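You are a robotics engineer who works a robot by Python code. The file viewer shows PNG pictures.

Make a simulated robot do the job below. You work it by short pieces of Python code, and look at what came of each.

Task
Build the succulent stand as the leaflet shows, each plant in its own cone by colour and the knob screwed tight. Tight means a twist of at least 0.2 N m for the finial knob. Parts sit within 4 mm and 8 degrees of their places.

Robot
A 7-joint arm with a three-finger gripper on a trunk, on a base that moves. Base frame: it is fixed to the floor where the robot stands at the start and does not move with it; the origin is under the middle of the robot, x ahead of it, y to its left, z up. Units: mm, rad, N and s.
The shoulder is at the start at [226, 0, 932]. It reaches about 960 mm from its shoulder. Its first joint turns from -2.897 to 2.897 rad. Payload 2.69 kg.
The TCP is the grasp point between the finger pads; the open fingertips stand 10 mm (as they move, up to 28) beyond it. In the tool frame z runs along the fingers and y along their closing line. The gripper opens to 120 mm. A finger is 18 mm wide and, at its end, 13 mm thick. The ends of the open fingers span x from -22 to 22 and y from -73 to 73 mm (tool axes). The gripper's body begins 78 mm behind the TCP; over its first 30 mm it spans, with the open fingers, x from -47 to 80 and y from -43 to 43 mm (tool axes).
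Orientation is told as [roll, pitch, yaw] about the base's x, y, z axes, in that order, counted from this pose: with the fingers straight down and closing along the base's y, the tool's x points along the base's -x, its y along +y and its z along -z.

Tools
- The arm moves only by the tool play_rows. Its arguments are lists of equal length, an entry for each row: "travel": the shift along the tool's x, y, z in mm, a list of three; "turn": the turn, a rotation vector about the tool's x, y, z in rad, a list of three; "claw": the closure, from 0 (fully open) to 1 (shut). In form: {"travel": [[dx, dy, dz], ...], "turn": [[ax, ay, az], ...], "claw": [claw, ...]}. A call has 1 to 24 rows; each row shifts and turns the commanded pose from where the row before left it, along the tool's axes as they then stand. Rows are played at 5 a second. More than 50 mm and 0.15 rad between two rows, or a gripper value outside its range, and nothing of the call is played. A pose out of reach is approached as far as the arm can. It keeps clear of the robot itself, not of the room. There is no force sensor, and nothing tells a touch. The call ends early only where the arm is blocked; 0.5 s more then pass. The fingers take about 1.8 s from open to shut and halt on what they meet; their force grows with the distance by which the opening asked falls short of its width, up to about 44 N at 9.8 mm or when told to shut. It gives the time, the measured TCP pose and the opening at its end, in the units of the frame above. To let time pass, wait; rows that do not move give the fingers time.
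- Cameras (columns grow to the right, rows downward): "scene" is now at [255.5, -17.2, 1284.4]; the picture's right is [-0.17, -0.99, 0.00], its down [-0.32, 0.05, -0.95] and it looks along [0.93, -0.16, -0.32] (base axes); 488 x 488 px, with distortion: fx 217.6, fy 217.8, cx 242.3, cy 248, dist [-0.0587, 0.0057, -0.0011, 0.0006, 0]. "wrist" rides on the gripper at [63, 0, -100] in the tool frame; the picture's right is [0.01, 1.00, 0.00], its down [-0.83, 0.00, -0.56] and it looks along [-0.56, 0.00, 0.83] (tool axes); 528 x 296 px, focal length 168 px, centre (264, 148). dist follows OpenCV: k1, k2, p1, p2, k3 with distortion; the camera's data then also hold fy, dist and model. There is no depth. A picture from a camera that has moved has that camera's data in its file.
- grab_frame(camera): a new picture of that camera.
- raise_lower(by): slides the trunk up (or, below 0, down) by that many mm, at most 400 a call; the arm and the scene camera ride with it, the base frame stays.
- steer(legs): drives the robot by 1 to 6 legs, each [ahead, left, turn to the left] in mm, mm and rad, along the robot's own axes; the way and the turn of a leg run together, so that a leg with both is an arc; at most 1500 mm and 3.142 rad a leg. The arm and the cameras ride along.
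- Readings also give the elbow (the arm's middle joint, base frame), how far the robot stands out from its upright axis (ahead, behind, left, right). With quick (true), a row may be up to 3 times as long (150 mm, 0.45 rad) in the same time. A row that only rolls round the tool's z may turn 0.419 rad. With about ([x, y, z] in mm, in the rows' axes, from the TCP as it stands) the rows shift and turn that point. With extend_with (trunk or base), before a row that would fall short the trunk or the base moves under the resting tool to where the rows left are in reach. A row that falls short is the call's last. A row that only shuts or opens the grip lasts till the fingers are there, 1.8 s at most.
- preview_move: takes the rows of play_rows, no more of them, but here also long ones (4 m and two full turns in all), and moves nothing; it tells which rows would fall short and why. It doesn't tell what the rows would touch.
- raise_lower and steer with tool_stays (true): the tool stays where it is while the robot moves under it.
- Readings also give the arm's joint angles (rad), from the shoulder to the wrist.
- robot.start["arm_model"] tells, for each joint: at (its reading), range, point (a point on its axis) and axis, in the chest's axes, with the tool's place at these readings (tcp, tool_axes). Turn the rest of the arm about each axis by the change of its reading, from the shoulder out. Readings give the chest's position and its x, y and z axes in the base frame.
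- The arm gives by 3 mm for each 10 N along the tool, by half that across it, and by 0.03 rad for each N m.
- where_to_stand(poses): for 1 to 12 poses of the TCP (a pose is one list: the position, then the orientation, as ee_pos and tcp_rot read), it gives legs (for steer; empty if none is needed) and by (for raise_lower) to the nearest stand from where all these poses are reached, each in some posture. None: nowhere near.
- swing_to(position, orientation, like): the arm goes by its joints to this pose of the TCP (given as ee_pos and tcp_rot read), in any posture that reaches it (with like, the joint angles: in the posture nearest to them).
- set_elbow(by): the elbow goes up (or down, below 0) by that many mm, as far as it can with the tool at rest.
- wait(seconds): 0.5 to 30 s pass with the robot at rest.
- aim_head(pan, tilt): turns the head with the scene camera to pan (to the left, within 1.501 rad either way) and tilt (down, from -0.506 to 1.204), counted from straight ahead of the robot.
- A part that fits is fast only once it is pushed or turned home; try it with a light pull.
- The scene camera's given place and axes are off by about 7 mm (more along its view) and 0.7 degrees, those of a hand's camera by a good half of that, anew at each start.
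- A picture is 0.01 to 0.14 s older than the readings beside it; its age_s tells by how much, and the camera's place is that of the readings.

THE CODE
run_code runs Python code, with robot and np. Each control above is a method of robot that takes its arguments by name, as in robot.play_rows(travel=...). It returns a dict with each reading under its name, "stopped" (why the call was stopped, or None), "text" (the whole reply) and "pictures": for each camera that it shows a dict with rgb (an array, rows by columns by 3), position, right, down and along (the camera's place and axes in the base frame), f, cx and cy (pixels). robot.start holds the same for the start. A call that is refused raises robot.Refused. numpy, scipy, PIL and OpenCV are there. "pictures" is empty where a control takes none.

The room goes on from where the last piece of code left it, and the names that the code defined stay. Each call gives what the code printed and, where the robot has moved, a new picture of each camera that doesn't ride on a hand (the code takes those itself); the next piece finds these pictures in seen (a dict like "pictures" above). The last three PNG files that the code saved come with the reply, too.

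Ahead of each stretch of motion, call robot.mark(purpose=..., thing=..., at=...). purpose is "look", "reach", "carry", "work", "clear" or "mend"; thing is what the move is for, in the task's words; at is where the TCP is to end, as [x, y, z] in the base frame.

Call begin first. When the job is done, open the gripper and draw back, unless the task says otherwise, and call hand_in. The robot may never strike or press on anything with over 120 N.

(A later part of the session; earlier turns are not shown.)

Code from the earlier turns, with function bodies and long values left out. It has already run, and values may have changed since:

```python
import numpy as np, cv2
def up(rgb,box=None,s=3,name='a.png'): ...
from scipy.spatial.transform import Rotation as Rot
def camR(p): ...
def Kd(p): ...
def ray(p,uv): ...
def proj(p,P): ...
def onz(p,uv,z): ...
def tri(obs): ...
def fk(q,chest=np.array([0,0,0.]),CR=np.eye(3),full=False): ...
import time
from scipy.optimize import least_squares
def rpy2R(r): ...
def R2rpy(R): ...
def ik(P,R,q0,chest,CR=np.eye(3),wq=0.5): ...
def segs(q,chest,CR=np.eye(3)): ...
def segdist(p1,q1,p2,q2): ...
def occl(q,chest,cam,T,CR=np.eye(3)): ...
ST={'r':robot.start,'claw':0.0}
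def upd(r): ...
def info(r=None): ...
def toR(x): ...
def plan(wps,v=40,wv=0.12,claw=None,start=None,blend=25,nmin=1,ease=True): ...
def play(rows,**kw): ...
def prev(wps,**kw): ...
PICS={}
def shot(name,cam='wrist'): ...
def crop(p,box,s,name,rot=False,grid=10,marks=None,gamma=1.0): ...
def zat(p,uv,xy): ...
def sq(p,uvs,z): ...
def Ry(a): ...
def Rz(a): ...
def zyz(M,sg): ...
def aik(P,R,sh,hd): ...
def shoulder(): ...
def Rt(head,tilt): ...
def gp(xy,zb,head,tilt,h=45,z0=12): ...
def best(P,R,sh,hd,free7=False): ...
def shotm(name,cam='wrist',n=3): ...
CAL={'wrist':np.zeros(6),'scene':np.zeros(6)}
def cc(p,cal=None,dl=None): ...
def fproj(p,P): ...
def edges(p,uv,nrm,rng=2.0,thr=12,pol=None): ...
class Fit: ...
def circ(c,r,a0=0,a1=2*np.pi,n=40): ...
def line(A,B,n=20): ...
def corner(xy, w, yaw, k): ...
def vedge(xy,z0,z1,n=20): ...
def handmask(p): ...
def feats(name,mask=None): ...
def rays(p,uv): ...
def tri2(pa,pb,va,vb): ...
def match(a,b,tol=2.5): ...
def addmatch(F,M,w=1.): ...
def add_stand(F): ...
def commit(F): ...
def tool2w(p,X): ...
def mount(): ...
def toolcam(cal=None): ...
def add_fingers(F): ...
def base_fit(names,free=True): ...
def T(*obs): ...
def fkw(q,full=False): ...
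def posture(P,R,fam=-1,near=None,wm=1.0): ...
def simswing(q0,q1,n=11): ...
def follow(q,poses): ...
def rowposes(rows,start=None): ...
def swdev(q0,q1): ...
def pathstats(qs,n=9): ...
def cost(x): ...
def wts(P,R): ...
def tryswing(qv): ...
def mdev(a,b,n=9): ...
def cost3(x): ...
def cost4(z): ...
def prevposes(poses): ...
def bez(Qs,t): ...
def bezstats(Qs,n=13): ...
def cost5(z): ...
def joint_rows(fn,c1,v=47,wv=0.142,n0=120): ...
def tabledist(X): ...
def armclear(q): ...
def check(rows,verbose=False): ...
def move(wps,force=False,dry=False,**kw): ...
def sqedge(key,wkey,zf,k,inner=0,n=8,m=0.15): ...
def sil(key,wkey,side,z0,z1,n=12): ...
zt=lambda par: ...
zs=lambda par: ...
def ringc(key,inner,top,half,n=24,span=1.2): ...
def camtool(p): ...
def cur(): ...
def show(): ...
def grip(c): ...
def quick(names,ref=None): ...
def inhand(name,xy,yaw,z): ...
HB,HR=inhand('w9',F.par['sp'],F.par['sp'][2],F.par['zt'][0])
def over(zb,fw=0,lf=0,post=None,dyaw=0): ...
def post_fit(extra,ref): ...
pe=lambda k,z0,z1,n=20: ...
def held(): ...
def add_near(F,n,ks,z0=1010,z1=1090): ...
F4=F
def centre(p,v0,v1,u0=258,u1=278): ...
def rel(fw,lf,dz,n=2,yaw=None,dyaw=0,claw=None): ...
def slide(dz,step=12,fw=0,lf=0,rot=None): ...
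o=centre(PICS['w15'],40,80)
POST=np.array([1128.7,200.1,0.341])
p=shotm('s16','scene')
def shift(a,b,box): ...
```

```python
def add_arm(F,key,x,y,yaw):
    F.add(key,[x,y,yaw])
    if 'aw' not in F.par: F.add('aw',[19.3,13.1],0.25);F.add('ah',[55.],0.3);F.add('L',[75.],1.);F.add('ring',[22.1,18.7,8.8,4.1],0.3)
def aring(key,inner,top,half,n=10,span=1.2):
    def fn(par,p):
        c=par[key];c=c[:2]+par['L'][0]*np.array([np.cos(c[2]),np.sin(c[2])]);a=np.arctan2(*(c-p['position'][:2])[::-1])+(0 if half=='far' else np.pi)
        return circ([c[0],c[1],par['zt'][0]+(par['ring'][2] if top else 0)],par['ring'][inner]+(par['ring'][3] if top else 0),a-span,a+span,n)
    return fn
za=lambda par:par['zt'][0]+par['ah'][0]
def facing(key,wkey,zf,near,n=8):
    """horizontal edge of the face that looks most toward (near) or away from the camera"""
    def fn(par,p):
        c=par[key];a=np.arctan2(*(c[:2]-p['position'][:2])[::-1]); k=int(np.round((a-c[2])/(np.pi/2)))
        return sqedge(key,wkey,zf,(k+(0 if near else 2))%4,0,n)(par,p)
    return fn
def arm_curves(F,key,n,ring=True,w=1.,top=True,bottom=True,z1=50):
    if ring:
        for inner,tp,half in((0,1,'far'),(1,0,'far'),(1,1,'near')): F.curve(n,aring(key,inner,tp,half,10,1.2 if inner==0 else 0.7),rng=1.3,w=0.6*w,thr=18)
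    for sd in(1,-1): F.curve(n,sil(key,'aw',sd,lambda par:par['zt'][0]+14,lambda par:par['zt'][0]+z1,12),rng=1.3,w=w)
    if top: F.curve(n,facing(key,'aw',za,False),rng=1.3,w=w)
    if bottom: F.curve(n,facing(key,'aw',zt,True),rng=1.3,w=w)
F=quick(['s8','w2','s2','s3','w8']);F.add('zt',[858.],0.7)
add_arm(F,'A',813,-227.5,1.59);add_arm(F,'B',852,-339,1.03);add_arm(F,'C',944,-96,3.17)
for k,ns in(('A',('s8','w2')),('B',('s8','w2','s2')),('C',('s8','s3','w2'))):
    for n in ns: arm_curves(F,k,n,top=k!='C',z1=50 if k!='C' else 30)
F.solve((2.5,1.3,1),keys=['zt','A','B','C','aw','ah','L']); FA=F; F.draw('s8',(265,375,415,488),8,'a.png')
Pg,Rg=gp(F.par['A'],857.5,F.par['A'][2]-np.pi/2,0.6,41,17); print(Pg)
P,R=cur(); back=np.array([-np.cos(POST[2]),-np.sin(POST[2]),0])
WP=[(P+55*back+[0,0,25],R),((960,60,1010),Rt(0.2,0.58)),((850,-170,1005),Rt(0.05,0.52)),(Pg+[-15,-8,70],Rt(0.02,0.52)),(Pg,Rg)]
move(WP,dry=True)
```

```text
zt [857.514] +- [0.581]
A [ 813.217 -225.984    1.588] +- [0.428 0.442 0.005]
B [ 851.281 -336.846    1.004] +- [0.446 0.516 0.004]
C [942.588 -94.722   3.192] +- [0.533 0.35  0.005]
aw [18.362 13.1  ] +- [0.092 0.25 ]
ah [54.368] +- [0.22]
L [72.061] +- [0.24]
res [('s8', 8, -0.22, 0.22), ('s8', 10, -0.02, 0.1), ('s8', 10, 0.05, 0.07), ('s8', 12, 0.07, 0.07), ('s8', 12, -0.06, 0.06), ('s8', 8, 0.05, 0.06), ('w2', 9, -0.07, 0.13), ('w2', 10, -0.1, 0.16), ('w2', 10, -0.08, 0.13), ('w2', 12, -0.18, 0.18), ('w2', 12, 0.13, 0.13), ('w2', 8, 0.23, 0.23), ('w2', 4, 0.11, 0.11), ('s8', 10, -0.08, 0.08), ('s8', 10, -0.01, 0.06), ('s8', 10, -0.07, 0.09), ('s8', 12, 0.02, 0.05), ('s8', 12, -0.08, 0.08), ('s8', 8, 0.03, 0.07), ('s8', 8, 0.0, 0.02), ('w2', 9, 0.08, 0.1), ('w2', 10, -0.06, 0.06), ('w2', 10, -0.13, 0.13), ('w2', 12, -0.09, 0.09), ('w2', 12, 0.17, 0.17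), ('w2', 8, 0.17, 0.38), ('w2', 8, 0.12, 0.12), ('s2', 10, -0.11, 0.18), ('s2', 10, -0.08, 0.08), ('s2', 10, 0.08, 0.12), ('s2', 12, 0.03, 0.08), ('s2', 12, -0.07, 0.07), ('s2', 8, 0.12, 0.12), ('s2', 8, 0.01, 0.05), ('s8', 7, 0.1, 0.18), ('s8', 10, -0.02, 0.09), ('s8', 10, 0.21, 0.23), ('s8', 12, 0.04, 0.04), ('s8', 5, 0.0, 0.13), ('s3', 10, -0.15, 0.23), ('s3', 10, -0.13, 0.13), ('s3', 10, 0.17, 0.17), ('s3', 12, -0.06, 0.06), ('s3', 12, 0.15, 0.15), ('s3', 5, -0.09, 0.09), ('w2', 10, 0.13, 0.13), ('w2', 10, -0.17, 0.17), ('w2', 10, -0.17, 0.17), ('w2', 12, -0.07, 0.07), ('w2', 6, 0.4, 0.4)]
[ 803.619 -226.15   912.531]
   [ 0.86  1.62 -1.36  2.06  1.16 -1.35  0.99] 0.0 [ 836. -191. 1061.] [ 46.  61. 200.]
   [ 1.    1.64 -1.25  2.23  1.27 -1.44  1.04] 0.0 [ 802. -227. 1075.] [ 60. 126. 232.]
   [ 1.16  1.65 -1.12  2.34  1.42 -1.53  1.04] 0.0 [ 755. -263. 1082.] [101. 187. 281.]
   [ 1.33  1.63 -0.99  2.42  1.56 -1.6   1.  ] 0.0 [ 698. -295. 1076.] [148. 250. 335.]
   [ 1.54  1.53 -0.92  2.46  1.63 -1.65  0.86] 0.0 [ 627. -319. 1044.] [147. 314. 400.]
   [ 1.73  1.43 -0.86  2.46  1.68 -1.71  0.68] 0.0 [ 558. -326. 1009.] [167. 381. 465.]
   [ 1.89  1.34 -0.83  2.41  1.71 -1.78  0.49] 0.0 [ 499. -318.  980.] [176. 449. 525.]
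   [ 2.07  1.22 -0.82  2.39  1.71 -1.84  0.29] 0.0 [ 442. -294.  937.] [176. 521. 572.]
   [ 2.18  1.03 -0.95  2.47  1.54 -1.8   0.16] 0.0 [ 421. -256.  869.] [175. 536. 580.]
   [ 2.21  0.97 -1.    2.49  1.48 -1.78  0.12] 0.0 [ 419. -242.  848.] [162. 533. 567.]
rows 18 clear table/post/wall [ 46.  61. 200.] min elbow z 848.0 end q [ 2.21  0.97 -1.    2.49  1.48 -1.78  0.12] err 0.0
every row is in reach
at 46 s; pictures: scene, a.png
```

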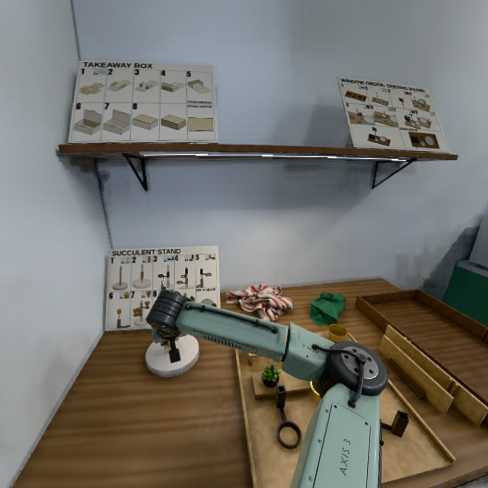

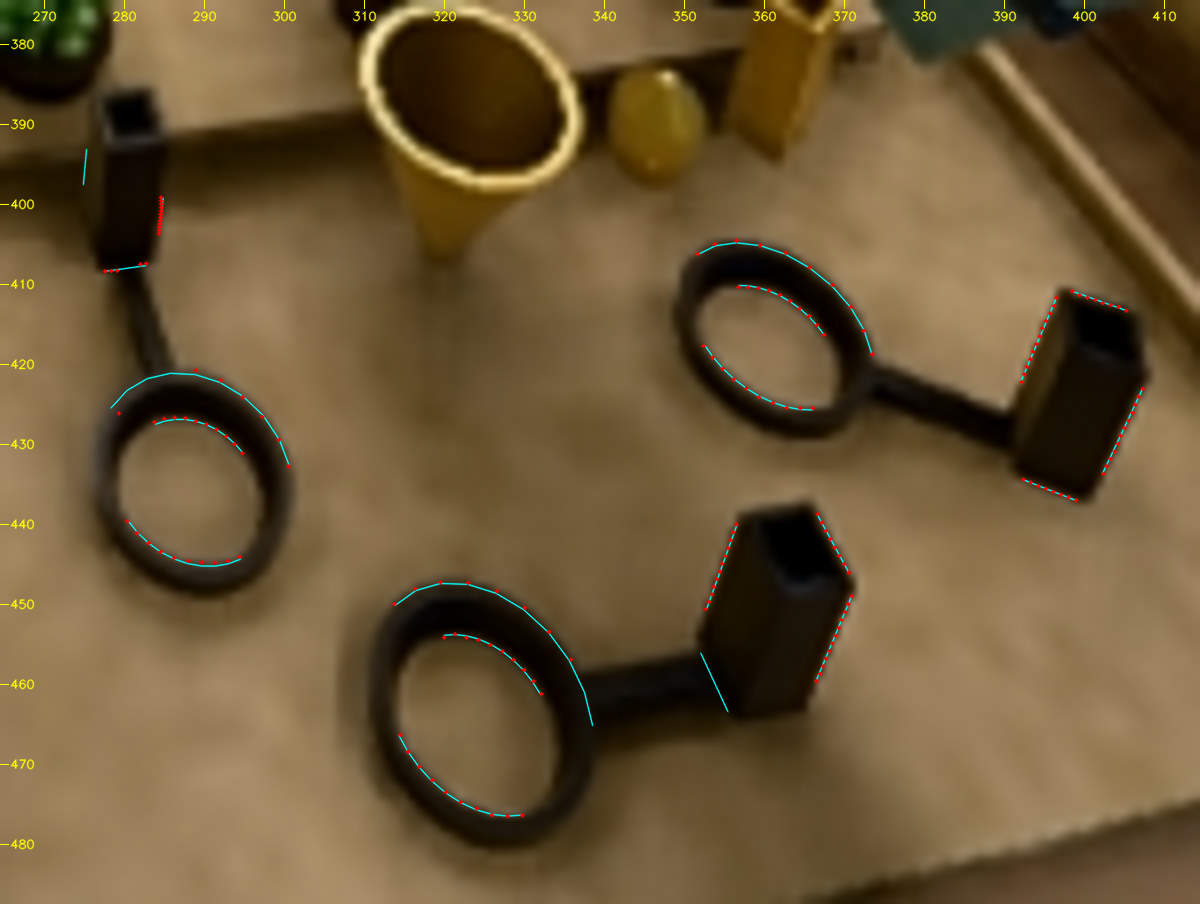

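```python
robot.mark(purpose='clear',thing='spacer',at=(cur()[0]+55*back+[0,0,25]).tolist())
grip(0.66)
P,R=cur()
r=move([(P+60*back+[0,0,28],R,0.62)],v=30)
if r:
    shotm('w18')
    robot.mark(purpose='reach',thing='first arm',at=Pg.tolist())
    r=move([((950,40,1005),Rt(0.2,0.58)),(Pg+[-5,55,70],Rt(0.02,0.55),0.68)],v=45)
    if r:
        show(); p=shotm('w19'); crop(p,(150,0,400,200),5,'a.png',rot=True,gamma=0.8)
        p=shotm('s19','scene'); crop(p,(130,270,215,385),8,'b.png')
```

```text
{'stopped': None, 'time_s': 46.4, 'ee_pos': [1116.1, 194.4, 927.7], 'tcp_rot': [-0.007, -0.658, 0.342], 'width': 40.3, 'joint angles': [0.84, 1.611, -1.396, 2.009, 1.147, -1.321, 0.963], 'elbow': [839.7, -185.3, 1057.8], 'chest position': [456.0, 25.7, 1039.5], 'robot x, y, heading': [327.1, 12.8, 0.089]}
rows 4 clear table/post/wall [ 47.  53. 200.] min elbow z 1062.0 end q [ 0.95  1.64 -1.31  2.19  1.22 -1.39  1.02] err 0.0
{'stopped': None, 'time_s': 47.6, 'ee_pos': [1059.0, 174.3, 956.2], 'tcp_rot': [-0.007, -0.66, 0.342], 'width': 44.6, 'joint angles': [0.944, 1.642, -1.304, 2.187, 1.222, -1.395, 1.023], 'elbow': [816.3, -211.7, 1071.3], 'chest position': [455.3, 25.5, 1036.6], 'robot x, y, heading': [327.2, 12.8, 0.089]}
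rows 11 clear table/post/wall [ 59. 122. 227.] min elbow z 945.0 end q [ 2.1   1.25 -0.83  2.54  1.75 -1.76  0.42] err 0.5
NOT MOVED: would fall short: row 8 (row 8: joint 4 at its end (1 is at the shoulder); short by 22.0 mm and 0.017 rad; another posture of the arm reaches the last pose; with extend_with the robot looks for a place from which the rows are in reach)
at 48 s; pictures: scene
```

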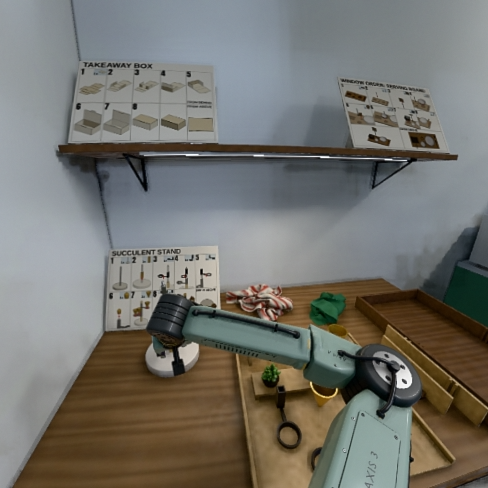

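```python
r=move([((975,50,1010),Rt(0.2,0.56)),((880,-120,1005),Rt(0.08,0.5)),(Pg+[8,35,70],Rt(0.02,0.5),0.68)],v=45)
if r:
    show(); p=shotm('w19'); crop(p,(150,0,400,200),5,'a.png',rot=True,gamma=0.8)
    p=shotm('s19','scene'); crop(p,(130,270,215,385),8,'b.png')
```

```text
rows 12 clear table/post/wall [ 60. 119. 227.] min elbow z 951.0 end q [ 2.05  1.27 -0.85  2.45  1.72 -1.8   0.39] err 0.0
{'stopped': None, 'time_s': 50.6, 'ee_pos': [810.4, -190.6, 980.5], 'tcp_rot': [-0.002, -0.501, 0.018], 'width': 38.6, 'joint angles': [2.073, 1.281, -0.871, 2.459, 1.723, -1.773, 0.391], 'elbow': [438.8, -296.1, 955.4], 'chest position': [455.4, 25.5, 1036.7], 'robot x, y, heading': [327.2, 12.8, 0.089]}
tool by camera [ 811.3 -190.3  980.2] [-0.002 -0.501  0.018]
at 51 s; pictures: scene, a.png, b.png
```

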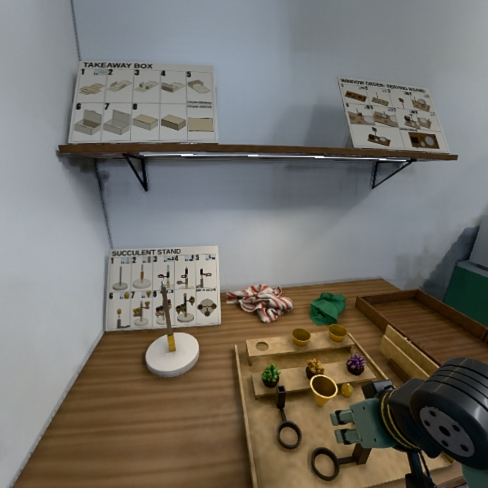

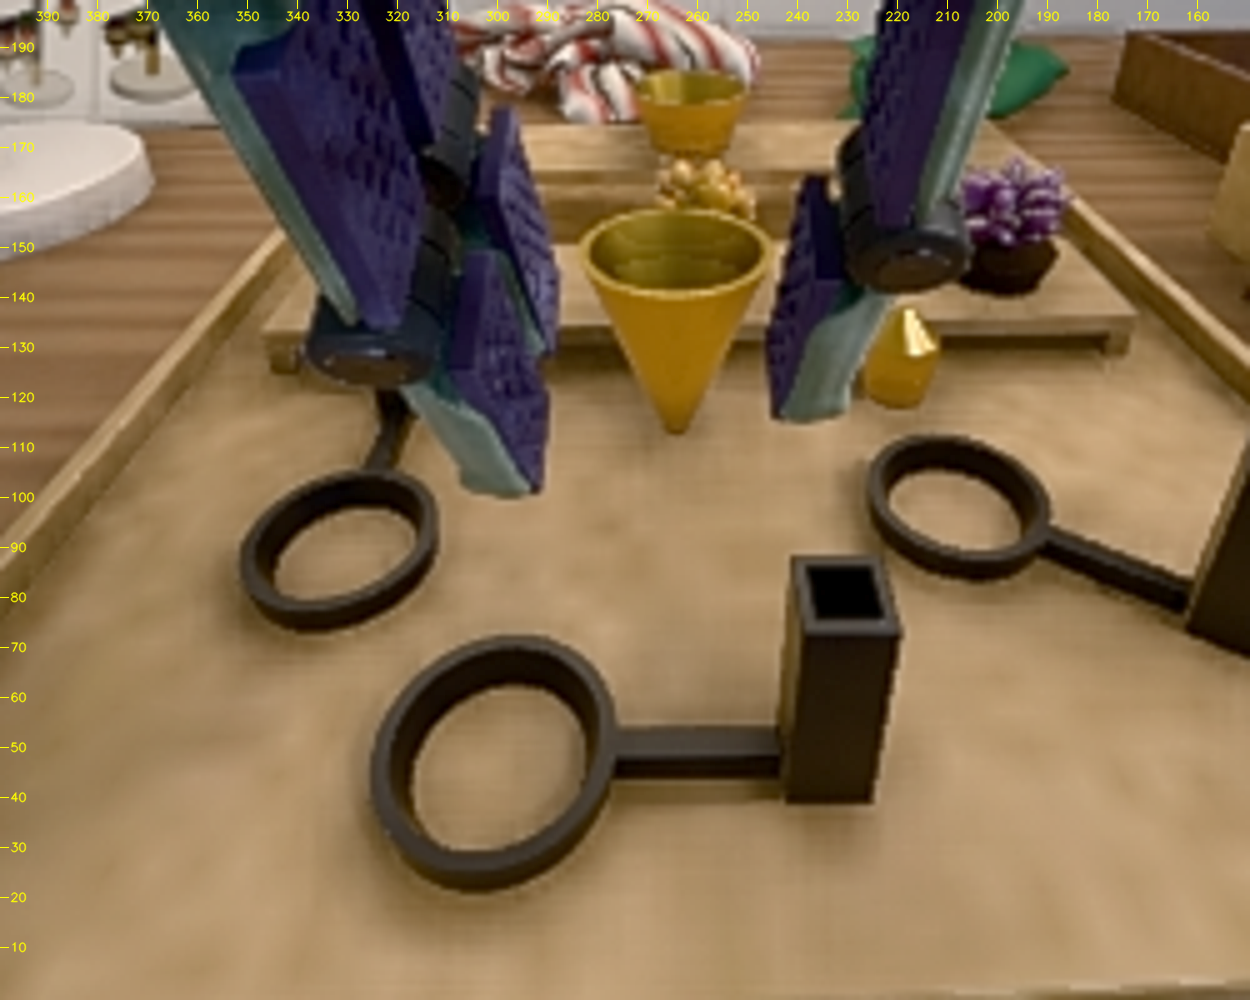

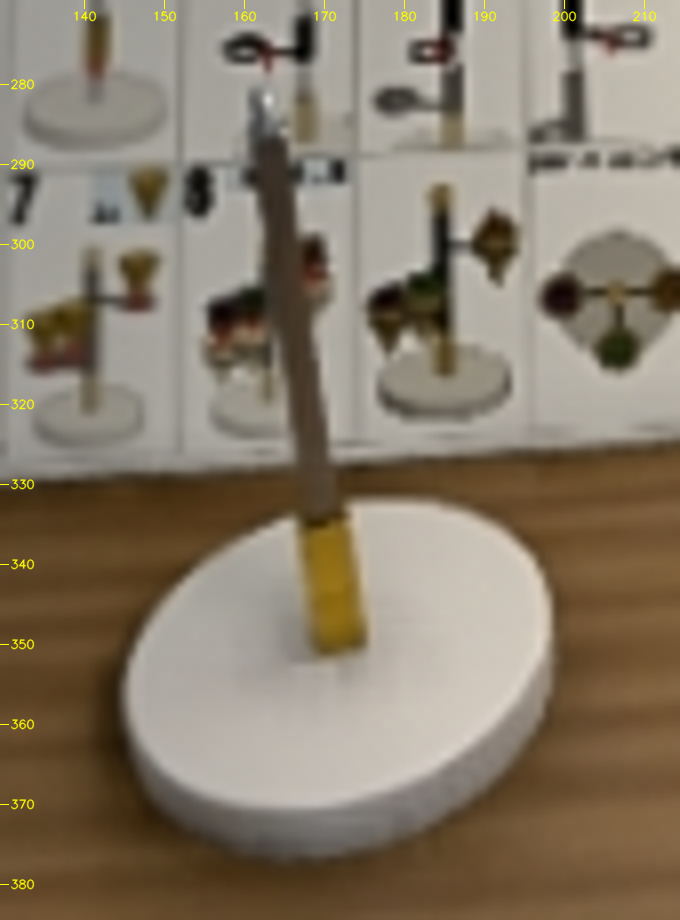

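```python
print('disc',shift('s8','s19',(140,352,205,382)),'leaflet',shift('s8','s19',(110,290,158,328)))
def fit_arm(key,views,ref=None,prev=None,others=()):
    F=quick(sorted(set(views)|set(n for k,n in others)),ref=ref)
    for k in F.par:
        if ref is None or k!='dl_'+ref: F.sig[k][:]=[.6,.6,.6,1,1,1]
    F.add('zt',[857.5],0.7); src=prev or FA
    for k in set([key]+[k for k,n in others]): add_arm(F,k,*(src.par[k] if k in src.par else FA.par[k]))
    F.p0['L'][:]=72;F.par['L'][:]=72;F.p0['aw'][:]=[18.8,13.1];F.sig['aw'][:]=0.5
    for n in views: arm_curves(F,key,n,w=1. if n[0]=='w' else .6)
    for k,n in others: arm_curves(F,k,n,w=.6,top=False,z1=30)
    return F
F=fit_arm('A',['s8','w19'],'w19',others=[('B','w19'),('B','s8'),('B','w8')])
for k in range(4): F.curve('w19',sqedge('A','aw',za,k,1),rng=1.0,w=0.6,thr=8)
F.solve((2.5,1.3,1),keys=['zt','A','B','aw','ah','L','ring','dl_s8']); F.draw('w19',(210,15,335,100),10,'a.png',0.8); FA1=F
Pg,Rg=gp(F.par['A'],F.par['zt'][0],F.par['A'][2]-np.pi/2,0.6,41,17); print(Pg)
r=move([(Pg+[-14,0,42],Rt(0.018,0.56)),(Pg,Rg)],v=24)
if r:
    show(); p=shotm('w20'); crop(p,(215,50,385,190),7,'b.png',rot=True,gamma=0.7)
```

```text
disc (array([0.14, 0.1 ]), 0.998) leaflet (array([-0.04, -0.24]), 0.996)
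zt [858.179] +- [0.42]
A [ 814.339 -225.403    1.588] +- [0.303 0.113 0.003]
B [ 852.531 -336.229    1.009] +- [0.424 0.387 0.007]
aw [18.495 13.115] +- [0.109 0.229]
ah [54.678] +- [0.205]
L [72.17] +- [0.286]
ring [22.266 18.657  8.973  4.134] +- [0.252 0.169 0.269 0.191]
dl_s8 [-0.245 -0.224  0.382  0.651 -0.809  0.071] +- [0.472 0.514 0.506 0.764 0.794 0.843]
res [('s8', 8, 0.01, 0.06), ('s8', 10, -0.1, 0.13), ('s8', 10, 0.08, 0.1), ('s8', 12, 0.01, 0.04), ('s8', 12, 0.01, 0.02), ('s8', 8, 0.19, 0.19), ('w19', 10, -0.06, 0.07), ('w19', 10, 0.03, 0.1), ('w19', 10, -0.01, 0.05), ('w19', 12, 0.02, 0.12), ('w19', 12, -0.03, 0.09), ('w19', 7, 0.09, 0.09), ('w19', 8, 0.06, 0.06), ('w19', 10, -0.11, 0.14), ('w19', 10, -0.1, 0.1), ('w19', 10, 0.13, 0.13), ('w19', 12, 0.05, 0.08), ('w19', 12, 0.02, 0.02), ('w19', 8, 0.07, 0.07), ('s8', 10, 0.02, 0.07), ('s8', 10, -0.14, 0.14), ('s8', 10, -0.01, 0.02), ('s8', 12, -0.06, 0.06), ('s8', 12, -0.06, 0.06), ('s8', 8, -0.04, 0.04), ('w8', 10, -0.14, 0.14), ('w8', 10, -0.14, 0.15), ('w8', 10, 0.02, 0.12), ('w19', 8, -0.09, 0.09), ('w19', 8, 0.08, 0.08), ('w19', 8, -0.03, 0.11), ('w19', 8, 0.05, 0.05)]
[ 804.741 -225.571  913.21 ]
rows 5 clear table/post/wall [169. 505. 552.] min elbow z 862.0 end q [ 2.25  1.01 -1.04  2.49  1.5  -1.72  0.13] err 0.0
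{'stopped': None, 'time_s': 52.4, 'ee_pos': [803.2, -225.8, 913.8], 'tcp_rot': [0.008, -0.6, 0.009], 'width': 38.6, 'joint angles': [2.073, 0.812, -0.853, 2.492, 1.408, -1.965, 0.105], 'elbow': [469.2, -232.4, 808.6], 'chest position': [455.6, 25.3, 1037.4], 'robot x, y, heading': [327.2, 12.8, 0.089]}
tool by camera [ 804.  -225.6  913.9] [ 0.008 -0.599  0.01 ]
at 52 s; pictures: scene, a.png, b.png
```

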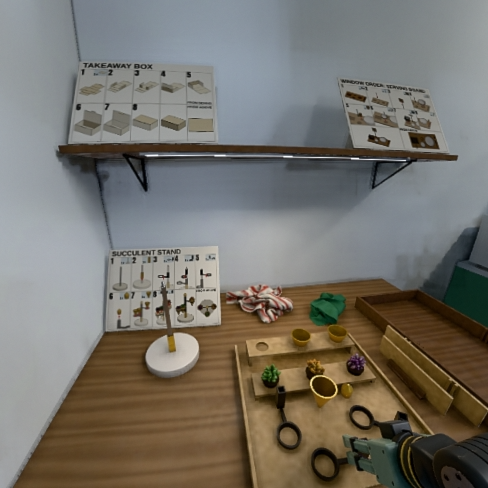

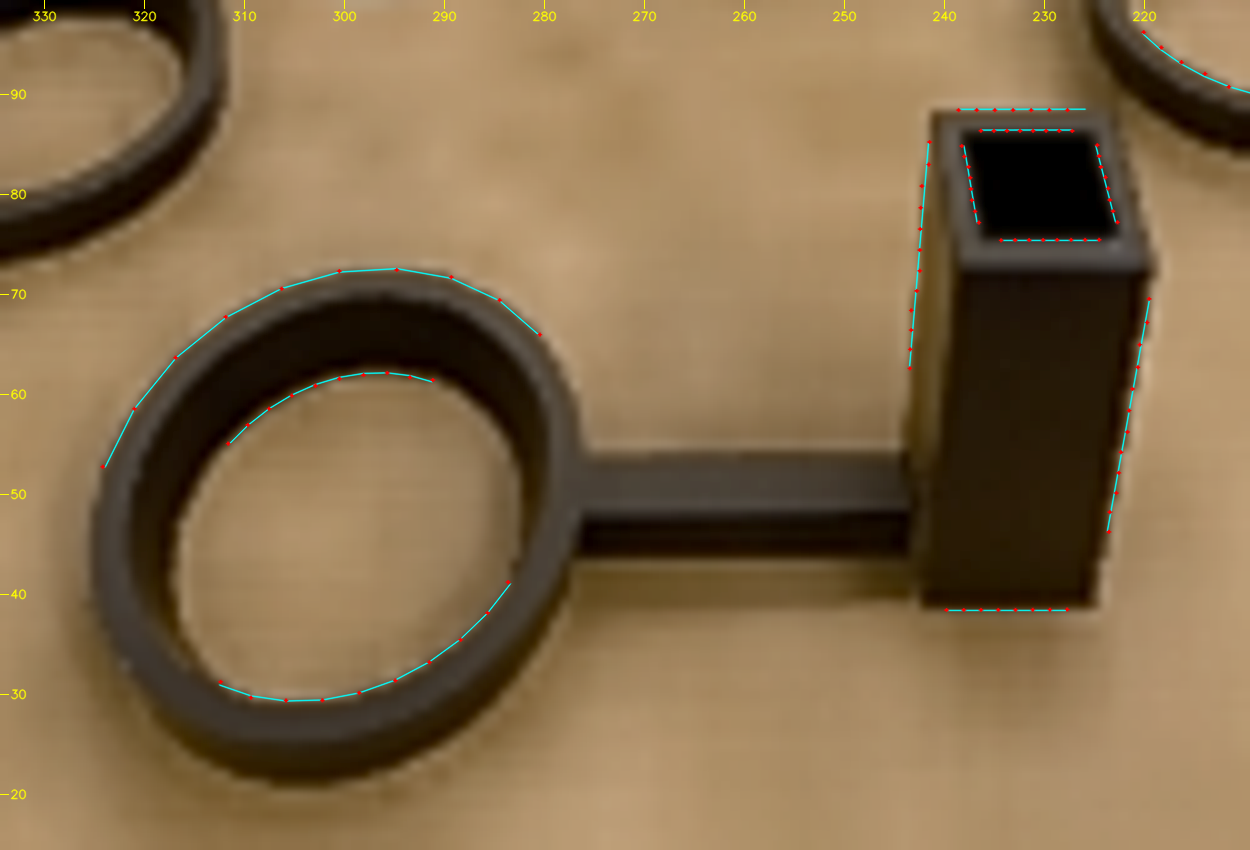

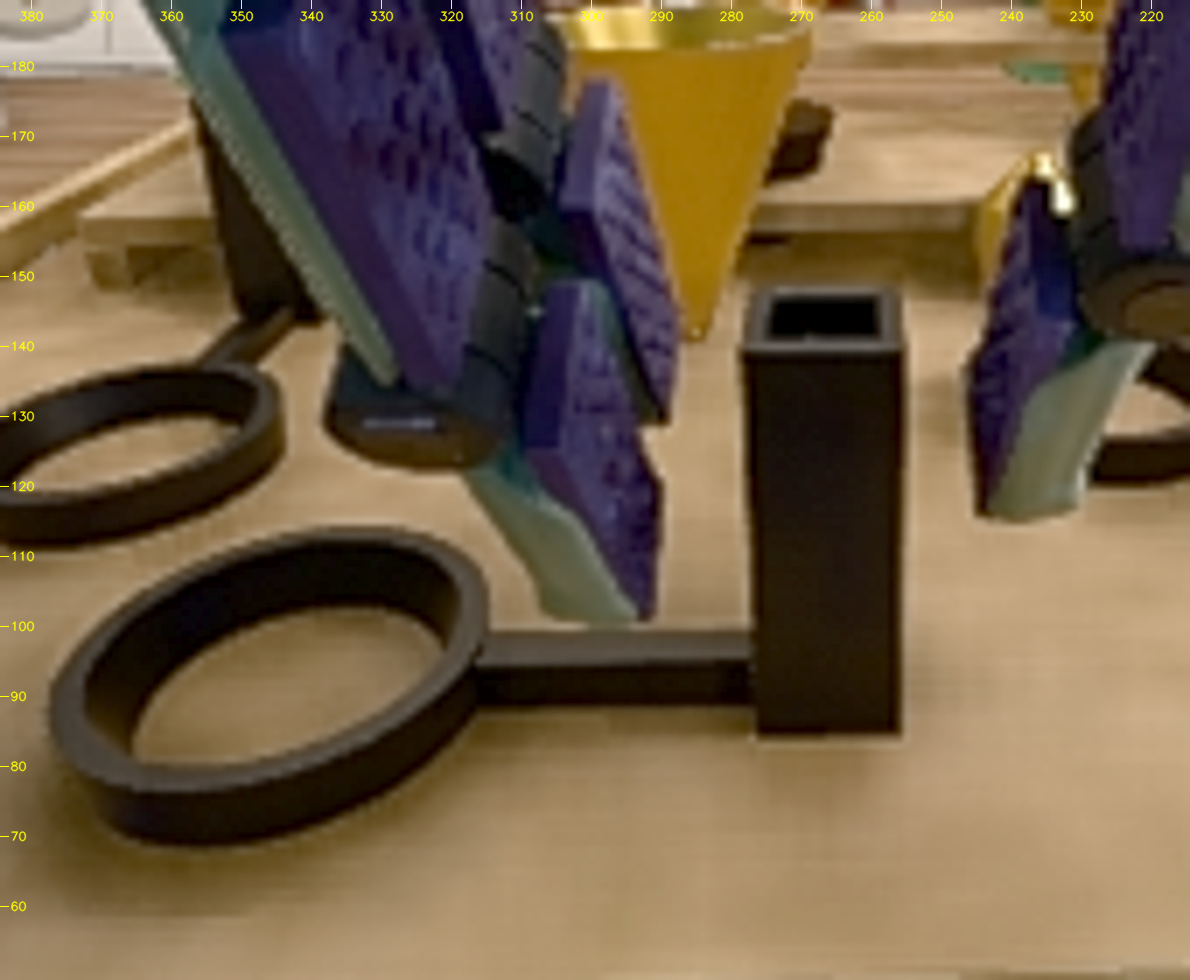

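```python
grip(0.93); p=shotm('w21')
print('sleeve shift',shift('w20','w21',(252,78,282,98)),'ring',shift('w20','w21',(315,62,385,112)),'bg',shift('w20','w21',(345,105,400,140)))
F=fit_arm('A',['s8','w19','w20'],'w20',prev=FA1,others=[('B','w19'),('B','s8')])
for n in('w19','w20'):
    for k in range(4): F.curve(n,sqedge('A','aw',za,k,1),rng=1.0,w=0.6,thr=8)
F.curve('w20',facing('A','aw',za,True),rng=1.0,w=0.7,thr=8)
add_arm(F,'C',*FA.par['C'])
for n in('w19','w20','s8'):
    for inner,tp,half in((0,1,'far'),(1,0,'far'),(1,1,'near')): F.curve(n,aring('C',inner,tp,half,10,1.2 if inner==0 else 0.7),rng=1.3,w=0.6,thr=18)
F.solve((2,1.3,1),keys=['zt','A','aw','ah','L','ring','dl_w19']); F.draw('w20',(240,60,385,160),9,'a.png',0.7); FA1=F
HB,HR=inhand('w20',F.par['A'],F.par['A'][2]-np.pi/2,F.par['zt'][0]); print(HB,HR)
crop(PICS['w21'],(215,50,385,190),7,'b.png',rot=True,gamma=0.7)
P,R=cur(); Pa,Ra=over(1126,-6,-50)
WP=[(P+[3,0,45],R),(P+[70,30,125],Rt(0.08,0.55)),((1020,-30,1160),Rt(0.25,0.6)),(Pa,Ra)]
move(WP,dry=True)
```

```text
{'stopped': None, 'time_s': 53.6, 'ee_pos': [803.1, -225.8, 913.9], 'tcp_rot': [0.008, -0.6, 0.01], 'width': 19.4, 'joint angles': [2.073, 0.813, -0.853, 2.494, 1.408, -1.965, 0.105], 'elbow': [469.2, -232.4, 808.6], 'chest position': [455.5, 25.3, 1037.4], 'robot x, y, heading': [327.2, 12.8, 0.089]}
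sleeve shift (array([ 1.19, -0.2 ]), 0.997) ring (array([ 1.13, -0.13]), 0.995) bg (array([0.11, 0.05]), 0.998)
zt [858.332] +- [0.31]
A [ 814.098 -226.094    1.589] +- [0.399 0.069 0.003]
aw [18.563 13.26 ] +- [0.093 0.177]
ah [54.706] +- [0.17]
L [72.467] +- [0.261]
ring [22.268 18.699  9.268  4.141] +- [0.246 0.158 0.206 0.185]
dl_w19 [-0.529  0.257 -0.693 -0.049 -0.564  0.526] +- [0.218 0.272 0.363 0.909 0.91  0.875]
res [('s8', 8, 0.07, 0.12), ('s8', 10, -0.09, 0.15), ('s8', 10, 0.1, 0.13), ('s8', 12, -0.02, 0.03), ('s8', 12, 0.02, 0.03), ('s8', 8, 0.24, 0.24), ('w19', 10, 0.03, 0.09), ('w19', 10, 0.03, 0.09), ('w19', 10, -0.14, 0.17), ('w19', 12, 0.03, 0.14), ('w19', 12, 0.04, 0.12), ('w19', 7, 0.05, 0.05), ('w19', 8, 0.06, 0.06), ('w20', 10, -0.23, 0.23), ('w20', 10, 0.03, 0.1), ('w20', 9, 0.21, 0.21), ('w20', 12, 0.04, 0.14), ('w20', 12, -0.03, 0.06), ('w20', 8, 0.79, 0.79), ('w20', 8, -0.1, 0.19), ('w19', 10, 0.01, 0.18), ('w19', 10, -0.09, 0.12), ('w19', 10, 0.01, 0.13), ('w19', 12, 0.02, 0.07), ('w19', 12, 0.05, 0.05), ('w19', 8, 0.07, 0.07), ('s8', 10, 0.09, 0.09), ('s8', 10, -0.12, 0.14), ('s8', 10, -0.1, 0.1), ('s8', 12, -0.05, 0.05), ('s8', 12, -0.0, 0.05), ('s8', 8, -0.08, 0.08), ('w19', 8, -0.02, 0.08), ('w19', 8, 0.07, 0.07), ('w19', 8, 0.04, 0.1), ('w19', 8, 0.15, 0.15), ('w20', 8, -0.15, 0.15), ('w20', 8, -0.36, 0.36), ('w20', 8, 0.06, 0.14), ('w20', 6, 0.07, 0.08), ('w20', 8, 0.18, 0.18), ('w19', 8, 0.07, 0.1), ('w19', 10, -0.04, 0.06), ('w19', 10, -0.1, 0.1), ('w20', 9, 0.02, 0.13), ('w20', 10, -0.07, 0.08), ('w20', 10, 0.0, 0.08), ('s8', 6, -0.05, 0.13), ('s8', 10, -0.12, 0.12), ('s8', 10, 0.05, 0.07)]
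[22.923 -0.961 51.574] [[-0.826  0.007 -0.564]
 [ 0.004  1.     0.007]
 [ 0.564  0.003 -0.826]]
   [ 2.04  0.88 -0.81  2.48  1.46 -1.96  0.15] 0.0 [ 472. -247.  825.] [144. 531. 576.]
   [ 1.87  1.11 -0.71  2.38  1.59 -1.94  0.32] 0.0 [ 510. -298.  902.] [155. 498. 570.]
   [ 1.69  1.31 -0.69  2.25  1.65 -1.93  0.43] 0.0 [ 567. -320.  969.] [135. 449. 551.]
   [ 1.53  1.44 -0.69  2.18  1.66 -1.88  0.53] 0.0 [ 625. -320. 1018.] [126. 392. 506.]
   [ 1.37  1.57 -0.71  2.07  1.66 -1.84  0.58] 0.0 [ 681. -304. 1063.] [141. 340. 459.]
   [ 1.21  1.69 -0.74  1.92  1.64 -1.81  0.59] 0.0 [ 731. -274. 1105.] [166. 296. 413.]
   [ 1.05  1.76 -0.81  1.82  1.59 -1.76  0.63] 0.0 [ 777. -235. 1130.] [115. 236. 352.]
   [ 0.87  1.83 -0.9   1.68  1.55 -1.72  0.64] 0.0 [ 818. -186. 1151.] [126. 186. 291.]
   [ 0.73  1.88 -0.96  1.54  1.51 -1.69  0.62] 0.0 [ 843. -143. 1165.] [125. 157. 245.]
   [ 0.73  1.88 -0.96  1.54  1.51 -1.69  0.62] 0.0 [ 843. -143. 1165.] [125. 157. 245.]
rows 17 clear table/post/wall [115. 157. 245.] min elbow z 825.0 end q [ 0.73  1.88 -0.96  1.54  1.51 -1.69  0.62] err 0.0
every row is in reach
at 54 s; pictures: scene, a.png, b.png
```

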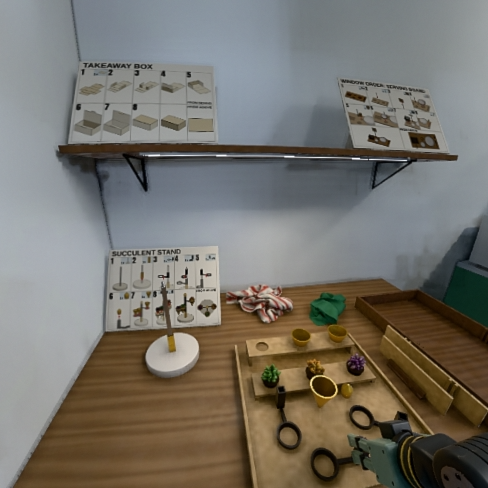

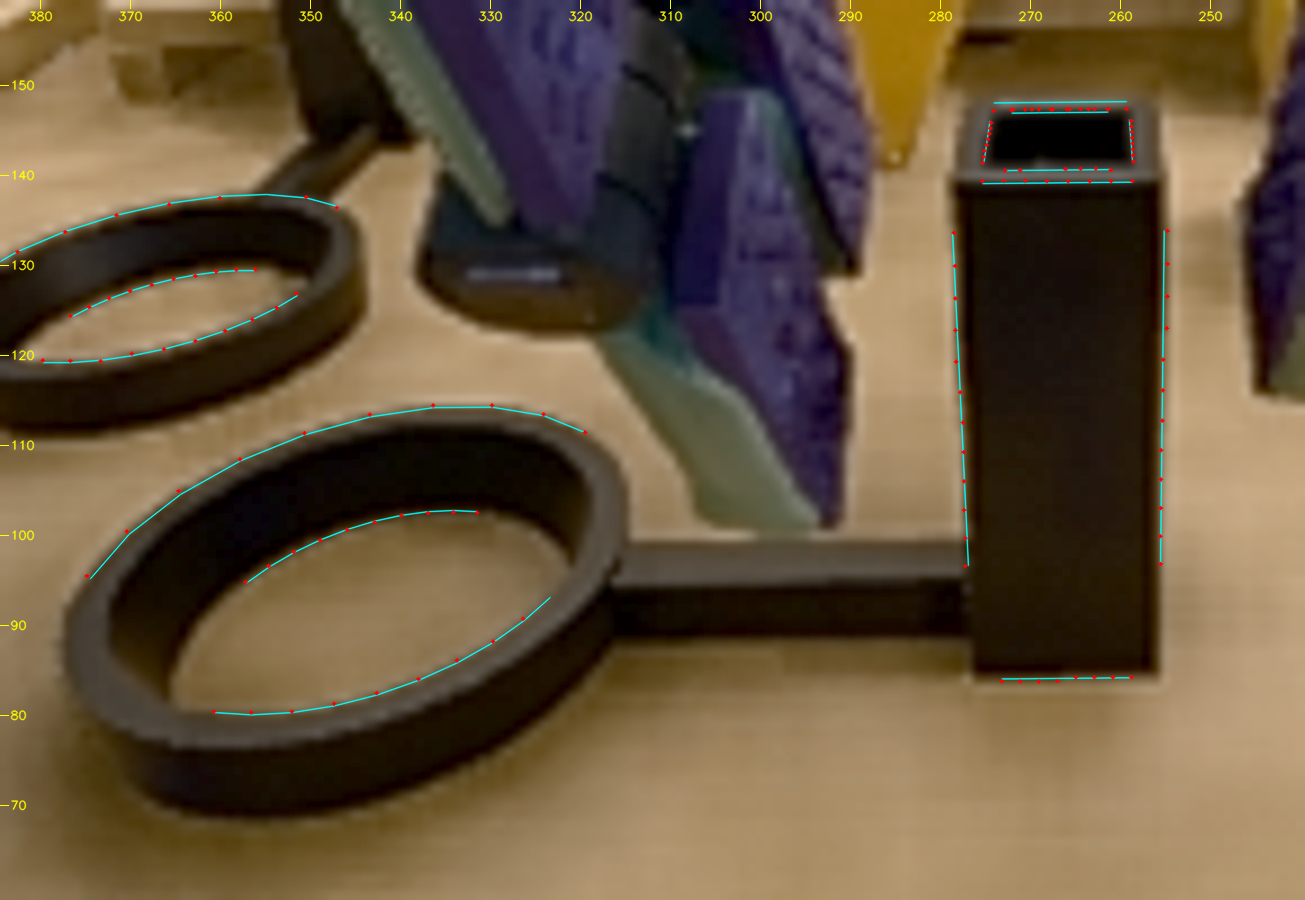

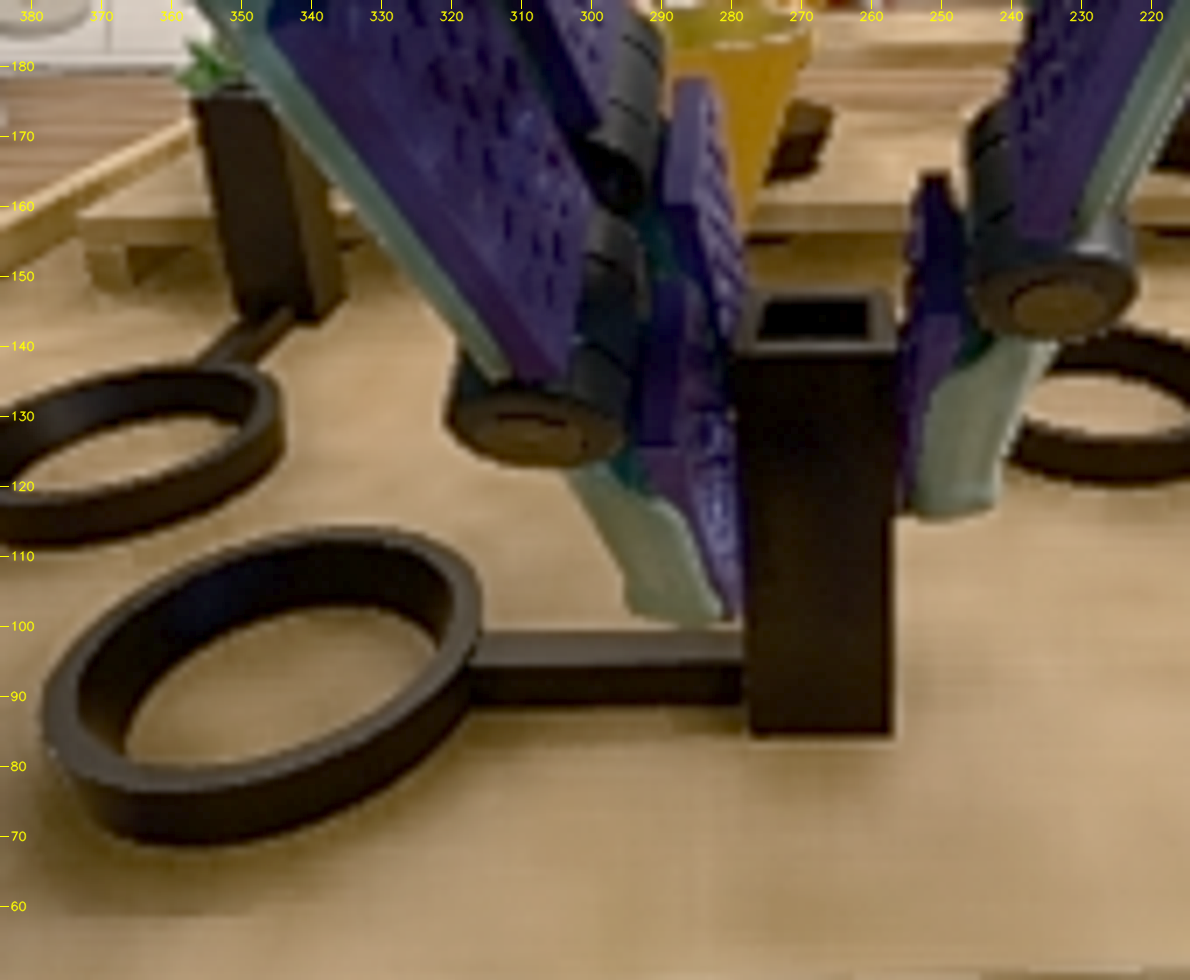

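```python
def square_to_pads(HB,HR):
    t=np.arctan2(-HR[0,2],-HR[2,2]); H=np.array([[-np.cos(t),0,-np.sin(t)],[0,1,0],[np.sin(t),0,-np.cos(t)]]); return np.array([HB[0],0.05,HB[2]]),H
HB,HR=square_to_pads(HB,HR)
POST=np.array([1128.5,200.2,0.341])
P,R=cur(); Pa,Ra=over(1128,-8,-40); Pb,Rb=over(1119)
robot.mark(purpose='carry',thing='first arm',at=over(933.7)[0].tolist())
r=move([(P+[3,0,45],R),(P+[70,30,125],Rt(0.08,0.55)),((1030,-10,1175),Rt(0.27,0.6)),(Pa,Ra),(Pb,Rb)],v=40)
if r:
    held(); p=shotm('w22'); crop(p,(215,20,385,160),7,'a.png',rot=True,gamma=0.8)
    print('sleeve',shift('w21','w22',(254,130,282,150)))
```

```text
rows 18 clear table/post/wall [124. 142. 195.] min elbow z 826.0 end q [ 0.65  1.9  -1.01  1.56  1.5  -1.68  0.71] err 0.0
{'stopped': None, 'time_s': 57.7, 'ee_pos': [1118.3, 197.9, 1175.4], 'tcp_rot': [-0.011, -0.597, 0.346], 'width': 19.4, 'joint angles': [0.672, 1.937, -1.035, 1.56, 1.543, -1.648, 0.717], 'elbow': [845.4, -121.2, 1184.2], 'chest position': [455.5, 25.2, 1037.4], 'robot x, y, heading': [327.2, 12.8, 0.089]}
sleeve bottom fw,left,z [  -1.64    2.29 1119.29] rot err [-0.008  0.001  0.003]
sleeve (array([-0.27,  0.14]), 0.793)
at 58 s; pictures: scene, a.png
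```

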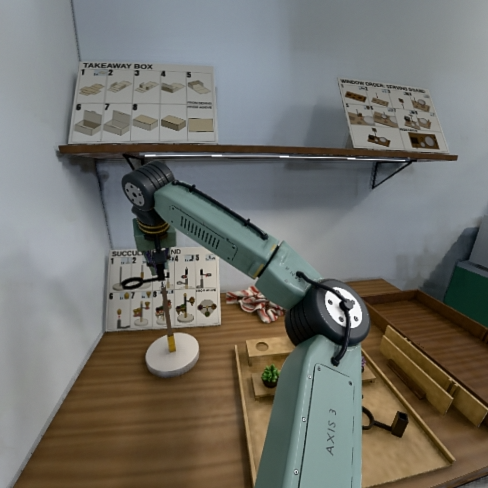

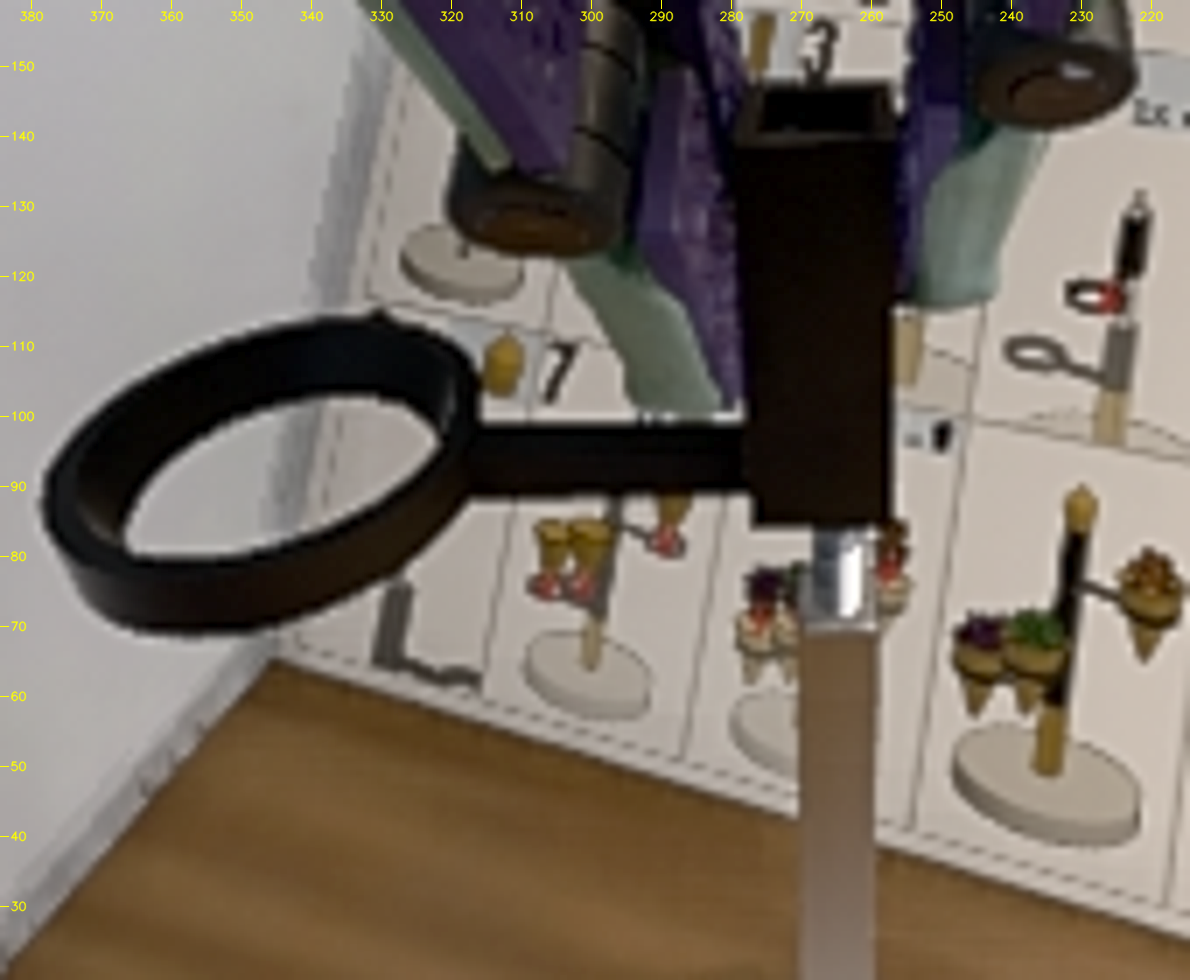

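```python
def leafhit(p,v,pl):
    d=v@camR(p); n=np.array([1,pl[1],pl[2]]); t=(pl[0]-(p['position']-[0,250,980])@n)/(d@n); return p['position']+d*t[:,None]
PL0=np.array([1335,0.1,-0.55])
M=match('w11','w12'); X=M['X']; k=(X[:,0]>1250)&(X[:,0]<1420)&(X[:,2]>880)&(X[:,1]>80)&(X[:,1]<480)
s=least_squares(lambda a:X[k,0]+a[1]*(X[k,1]-250)+a[2]*(X[k,2]-980)-a[0],PL0,loss='cauchy'); PL0=s.x; print(PL0,k.sum())
def leafmatch(a,b,nmax=120):
    ka,da=feats(a);kb,db=feats(b); ms=[m for m,n in cv2.BFMatcher().knnMatch(da,db,k=2) if m.distance<0.75*n.distance]
    ua=ka[[m.queryIdx for m in ms]];ub=kb[[m.trainIdx for m in ms]]; va=rays(PICS[a],ua); X=leafhit(cc(PICS[a]),va,PL0); e=fproj(cc(PICS[b]),X)-ub
    k=(np.linalg.norm(e,axis=1)<3)&(X[:,2]>862)&(X[:,2]<1105)&(X[:,1]>70)&(X[:,1]<480)&(np.linalg.norm(ua-ub,axis=1)>0.7)
    if k.sum()<8: return None
    H,inl=cv2.findHomography(ua[k],ub[k],cv2.RANSAC,0.6); i=np.where(k)[0][inl.ravel()>0]; i=i[np.linspace(0,len(i)-1,min(nmax,len(i))).astype(int)]
    return dict(a=a,b=b,va=va[i],ub=ub[i])
def addleaf(F,M,w=0.5):
    if 'pl' not in F.par: F.add('pl',PL0,[5,0.03,0.03])
    def f(par):
        e=((fproj(F.cam(par,M['b']),leafhit(F.cam(par,M['a']),M['va'],par['pl']))-M['ub'])*w/0.25).ravel(); return np.sign(e)*np.sqrt(2*np.log1p(e**2/2))
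    F.extra.append(f)
disc=lambda a0,a1,n=10:(lambda par,p:circ([par['post'][0],par['post'][1],par['disc'][1]],par['disc'][0],a0,a1,n))
ns=['w11','w12','w13','w14','w15','w16','w22']
F=post_fit(ns,None)
for n in ns+['w3','w4']: F.sig['dl_'+n][:]=[.7,.7,.7,1,1,1]
for k in('post','pw','disc','ztop'): F.par[k]=F4.par[k].copy()
add_near(F,'w11',(0,1,2)); add_near(F,'w12',(0,1),985,1092); add_near(F,'w13',(0,1),985,1085); add_near(F,'w14',(0,1),985,1075);add_near(F,'w15',(0,1),900,975);add_near(F,'w15',(0,1),1055,1095);add_near(F,'w16',(0,1),945,980);add_near(F,'w22',(0,1),985,1092)
F.curve('w11',disc(-0.2,0.55))
for n in('w12','w13','w14','w22'): F.curve(n,disc(-0.15,0.2,6));F.curve(n,disc(0.5,0.8,6))
F.curve('w15',disc(-1.2,0.15,14));F.curve('w15',disc(0.55,1.9,14));F.curve('w16',disc(-1.6,-0.1,14));F.curve('w16',disc(1.0,2.2,14))
for a,b in[('w3','w4'),('w3','w11'),('w4','w12'),('w11','w12'),('w12','w13'),('w12','w14'),('w14','w15'),('w11','w15'),('w15','w16'),('w12','w22'),('w11','w22'),('w14','w22')]:
    M=leafmatch(a,b,60); print(a,b,M and len(M['va']))
    if M: addleaf(F,M)
t=time.time();F.solve((1.5,1),keys=['post','pw','disc','ztop','pl']+['dl_'+n for n in ns]);print(time.time()-t); FM=F
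def toolof(F,n):
    p=F.cam(F.par,n); c=CAL['wrist']; C=np.array([p['right'],p['down'],p['along']]); C0=Rot.from_rotvec(c[3:]/1000).as_matrix()@C
    return camtool(dict(position=p['position']-C0.T@c[:3],right=C0[0],down=C0[1],along=C0[2]))
def heldin(F,n,HB,HR):
    P,R=toolof(F,n); po=F.par['post']; d=Rz(-po[2])@(P+R@HB-np.r_[po[:2],0]); e=Rot.from_matrix(Rz(-po[2])@R@HR).as_rotvec(); print(n,'bottom fw,left,z',d.round(2),'rot',e.round(4)); return d,e
HBs=np.array([25.995,0.017,52.768]);HRs=square_to_pads(HBs,np.array([[-0.787,0,-0.617],[0,1,0],[0.617,0,-0.787]]))[1]
for n in('w12','w13','w14','w15','w16'): heldin(F,n,HBs,HRs)
heldin(F,'w22',HB,HR)
```

```text
[1329.933    0.033   -0.581] 133
w3 w4 60
w3 w11 60
w4 w12 60
w11 w12 60
w12 w13 60
w12 w14 60
w14 w15 60
w11 w15 60
w15 w16 10
w12 w22 60
w11 w22 60
w14 w22 60
post [1127.468  200.19     0.354] +- [0.437 0.281 0.008]
pw [11.567] +- [0.048]
disc [ 79.449 874.116] +- [0.228 0.76 ]
ztop [1098.21  1112.244] +- [0.651 0.696]
pl [1327.9      0.041   -0.579] +- [1.246 0.003 0.004]
dl_w11 [-0.736 -0.016 -0.66   0.431  0.143  0.166] +- [0.363 0.43  0.329 0.811 0.639 0.613]
dl_w12 [-0.986 -0.68  -0.324  0.797  0.26  -0.286] +- [0.271 0.412 0.325 0.842 0.49  0.564]
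dl_w13 [ 0.165 -0.333  0.419  0.128  0.41   0.677] +- [0.278 0.433 0.398 0.869 0.627 0.734]
dl_w14 [ 0.679 -0.072  0.123 -0.248  0.041  0.484] +- [0.271 0.403 0.338 0.852 0.53  0.612]
dl_w15 [ 0.29  -0.066  0.036  0.427  0.646  0.218] +- [0.251 0.378 0.341 0.848 0.543 0.431]
dl_w16 [-0.088  0.465  0.866 -0.225  0.207  0.804] +- [0.265 0.496 0.418 0.909 0.829 0.668]
dl_w22 [ 0.476  0.088 -0.406  0.105 -2.505  0.979] +- [0.278 0.429 0.375 0.854 0.563 0.672]
res [('w3', 30, -0.09, 0.09), ('w3', 25, 0.01, 0.05), ('w4', 25, 0.08, 0.12), ('w4', 23, 0.02, 0.06), ('w3', 34, 0.01, 0.13), ('w3', 39, 0.12, 0.18), ('w4', 27, -0.15, 0.15), ('w4', 26, 0.26, 0.26), ('w4', 14, 0.07, 0.2), ('w4', 4, -0.28, 0.66), ('w11', 10, -0.23, 0.27), ('w11', 23, 0.03, 0.1), ('w11', 24, 0.15, 0.24), ('w12', 20, -0.06, 0.19), ('w12', 20, 0.13, 0.13), ('w13', 22, 0.11, 0.19), ('w13', 23, -0.06, 0.09), ('w14', 22, 0.22, 0.22), ('w14', 24, -0.16, 0.19), ('w15', 25, 0.09, 0.26), ('w15', 24, -0.27, 0.27), ('w15', 25, 0.01, 0.2), ('w15', 25, -0.03, 0.05), ('w16', 25, 0.05, 0.15), ('w16', 25, 0.06, 0.21), ('w22', 22, 0.02, 0.15), ('w22', 23, -0.18, 0.18), ('w11', 9, -0.11, 0.11), ('w12', 5, -0.19, 0.19), ('w12', 6, -0.07, 0.07), ('w13', 6, -0.05, 0.05), ('w13', 6, 0.15, 0.15), ('w14', 6, -0.16, 0.16), ('w14', 6, -0.09, 0.09), ('w22', 6, 0.42, 0.42), ('w22', 6, 0.56, 0.56), ('w15', 14, 0.01, 0.07), ('w15', 14, -0.03, 0.08), ('w16', 14, -0.03, 0.07), ('w16', 14, 0.08, 0.09)]
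pts [('w3', [0.3, -0.1]), ('w4', [-0.0, 0.1]), ('w4', [0.6, -0.0]), ('w3', [0.0, 0.1])]
20.465537548065186
w12 bottom fw,left,z [  -2.02   -1.6  1118.18] rot [ 0.001  0.004 -0.015]
w13 bottom fw,left,z [   0.38   -0.36 1101.89] rot [-0.004 -0.004 -0.014]
w14 bottom fw,left,z [   1.86    0.04 1091.19] rot [-0.002 -0.007 -0.014]
w15 bottom fw,left,z [  2.11  -0.41 988.15] rot [ 0.002 -0.002 -0.022]
w16 bottom fw,left,z [  1.15   0.03 874.25] rot [ 0.001 -0.003 -0.021]
w22 bottom fw,left,z [  -0.98    2.09 1119.51] rot [-0.008  0.001 -0.013]
at 58 s; pictures: none, as the robot has not moved
```

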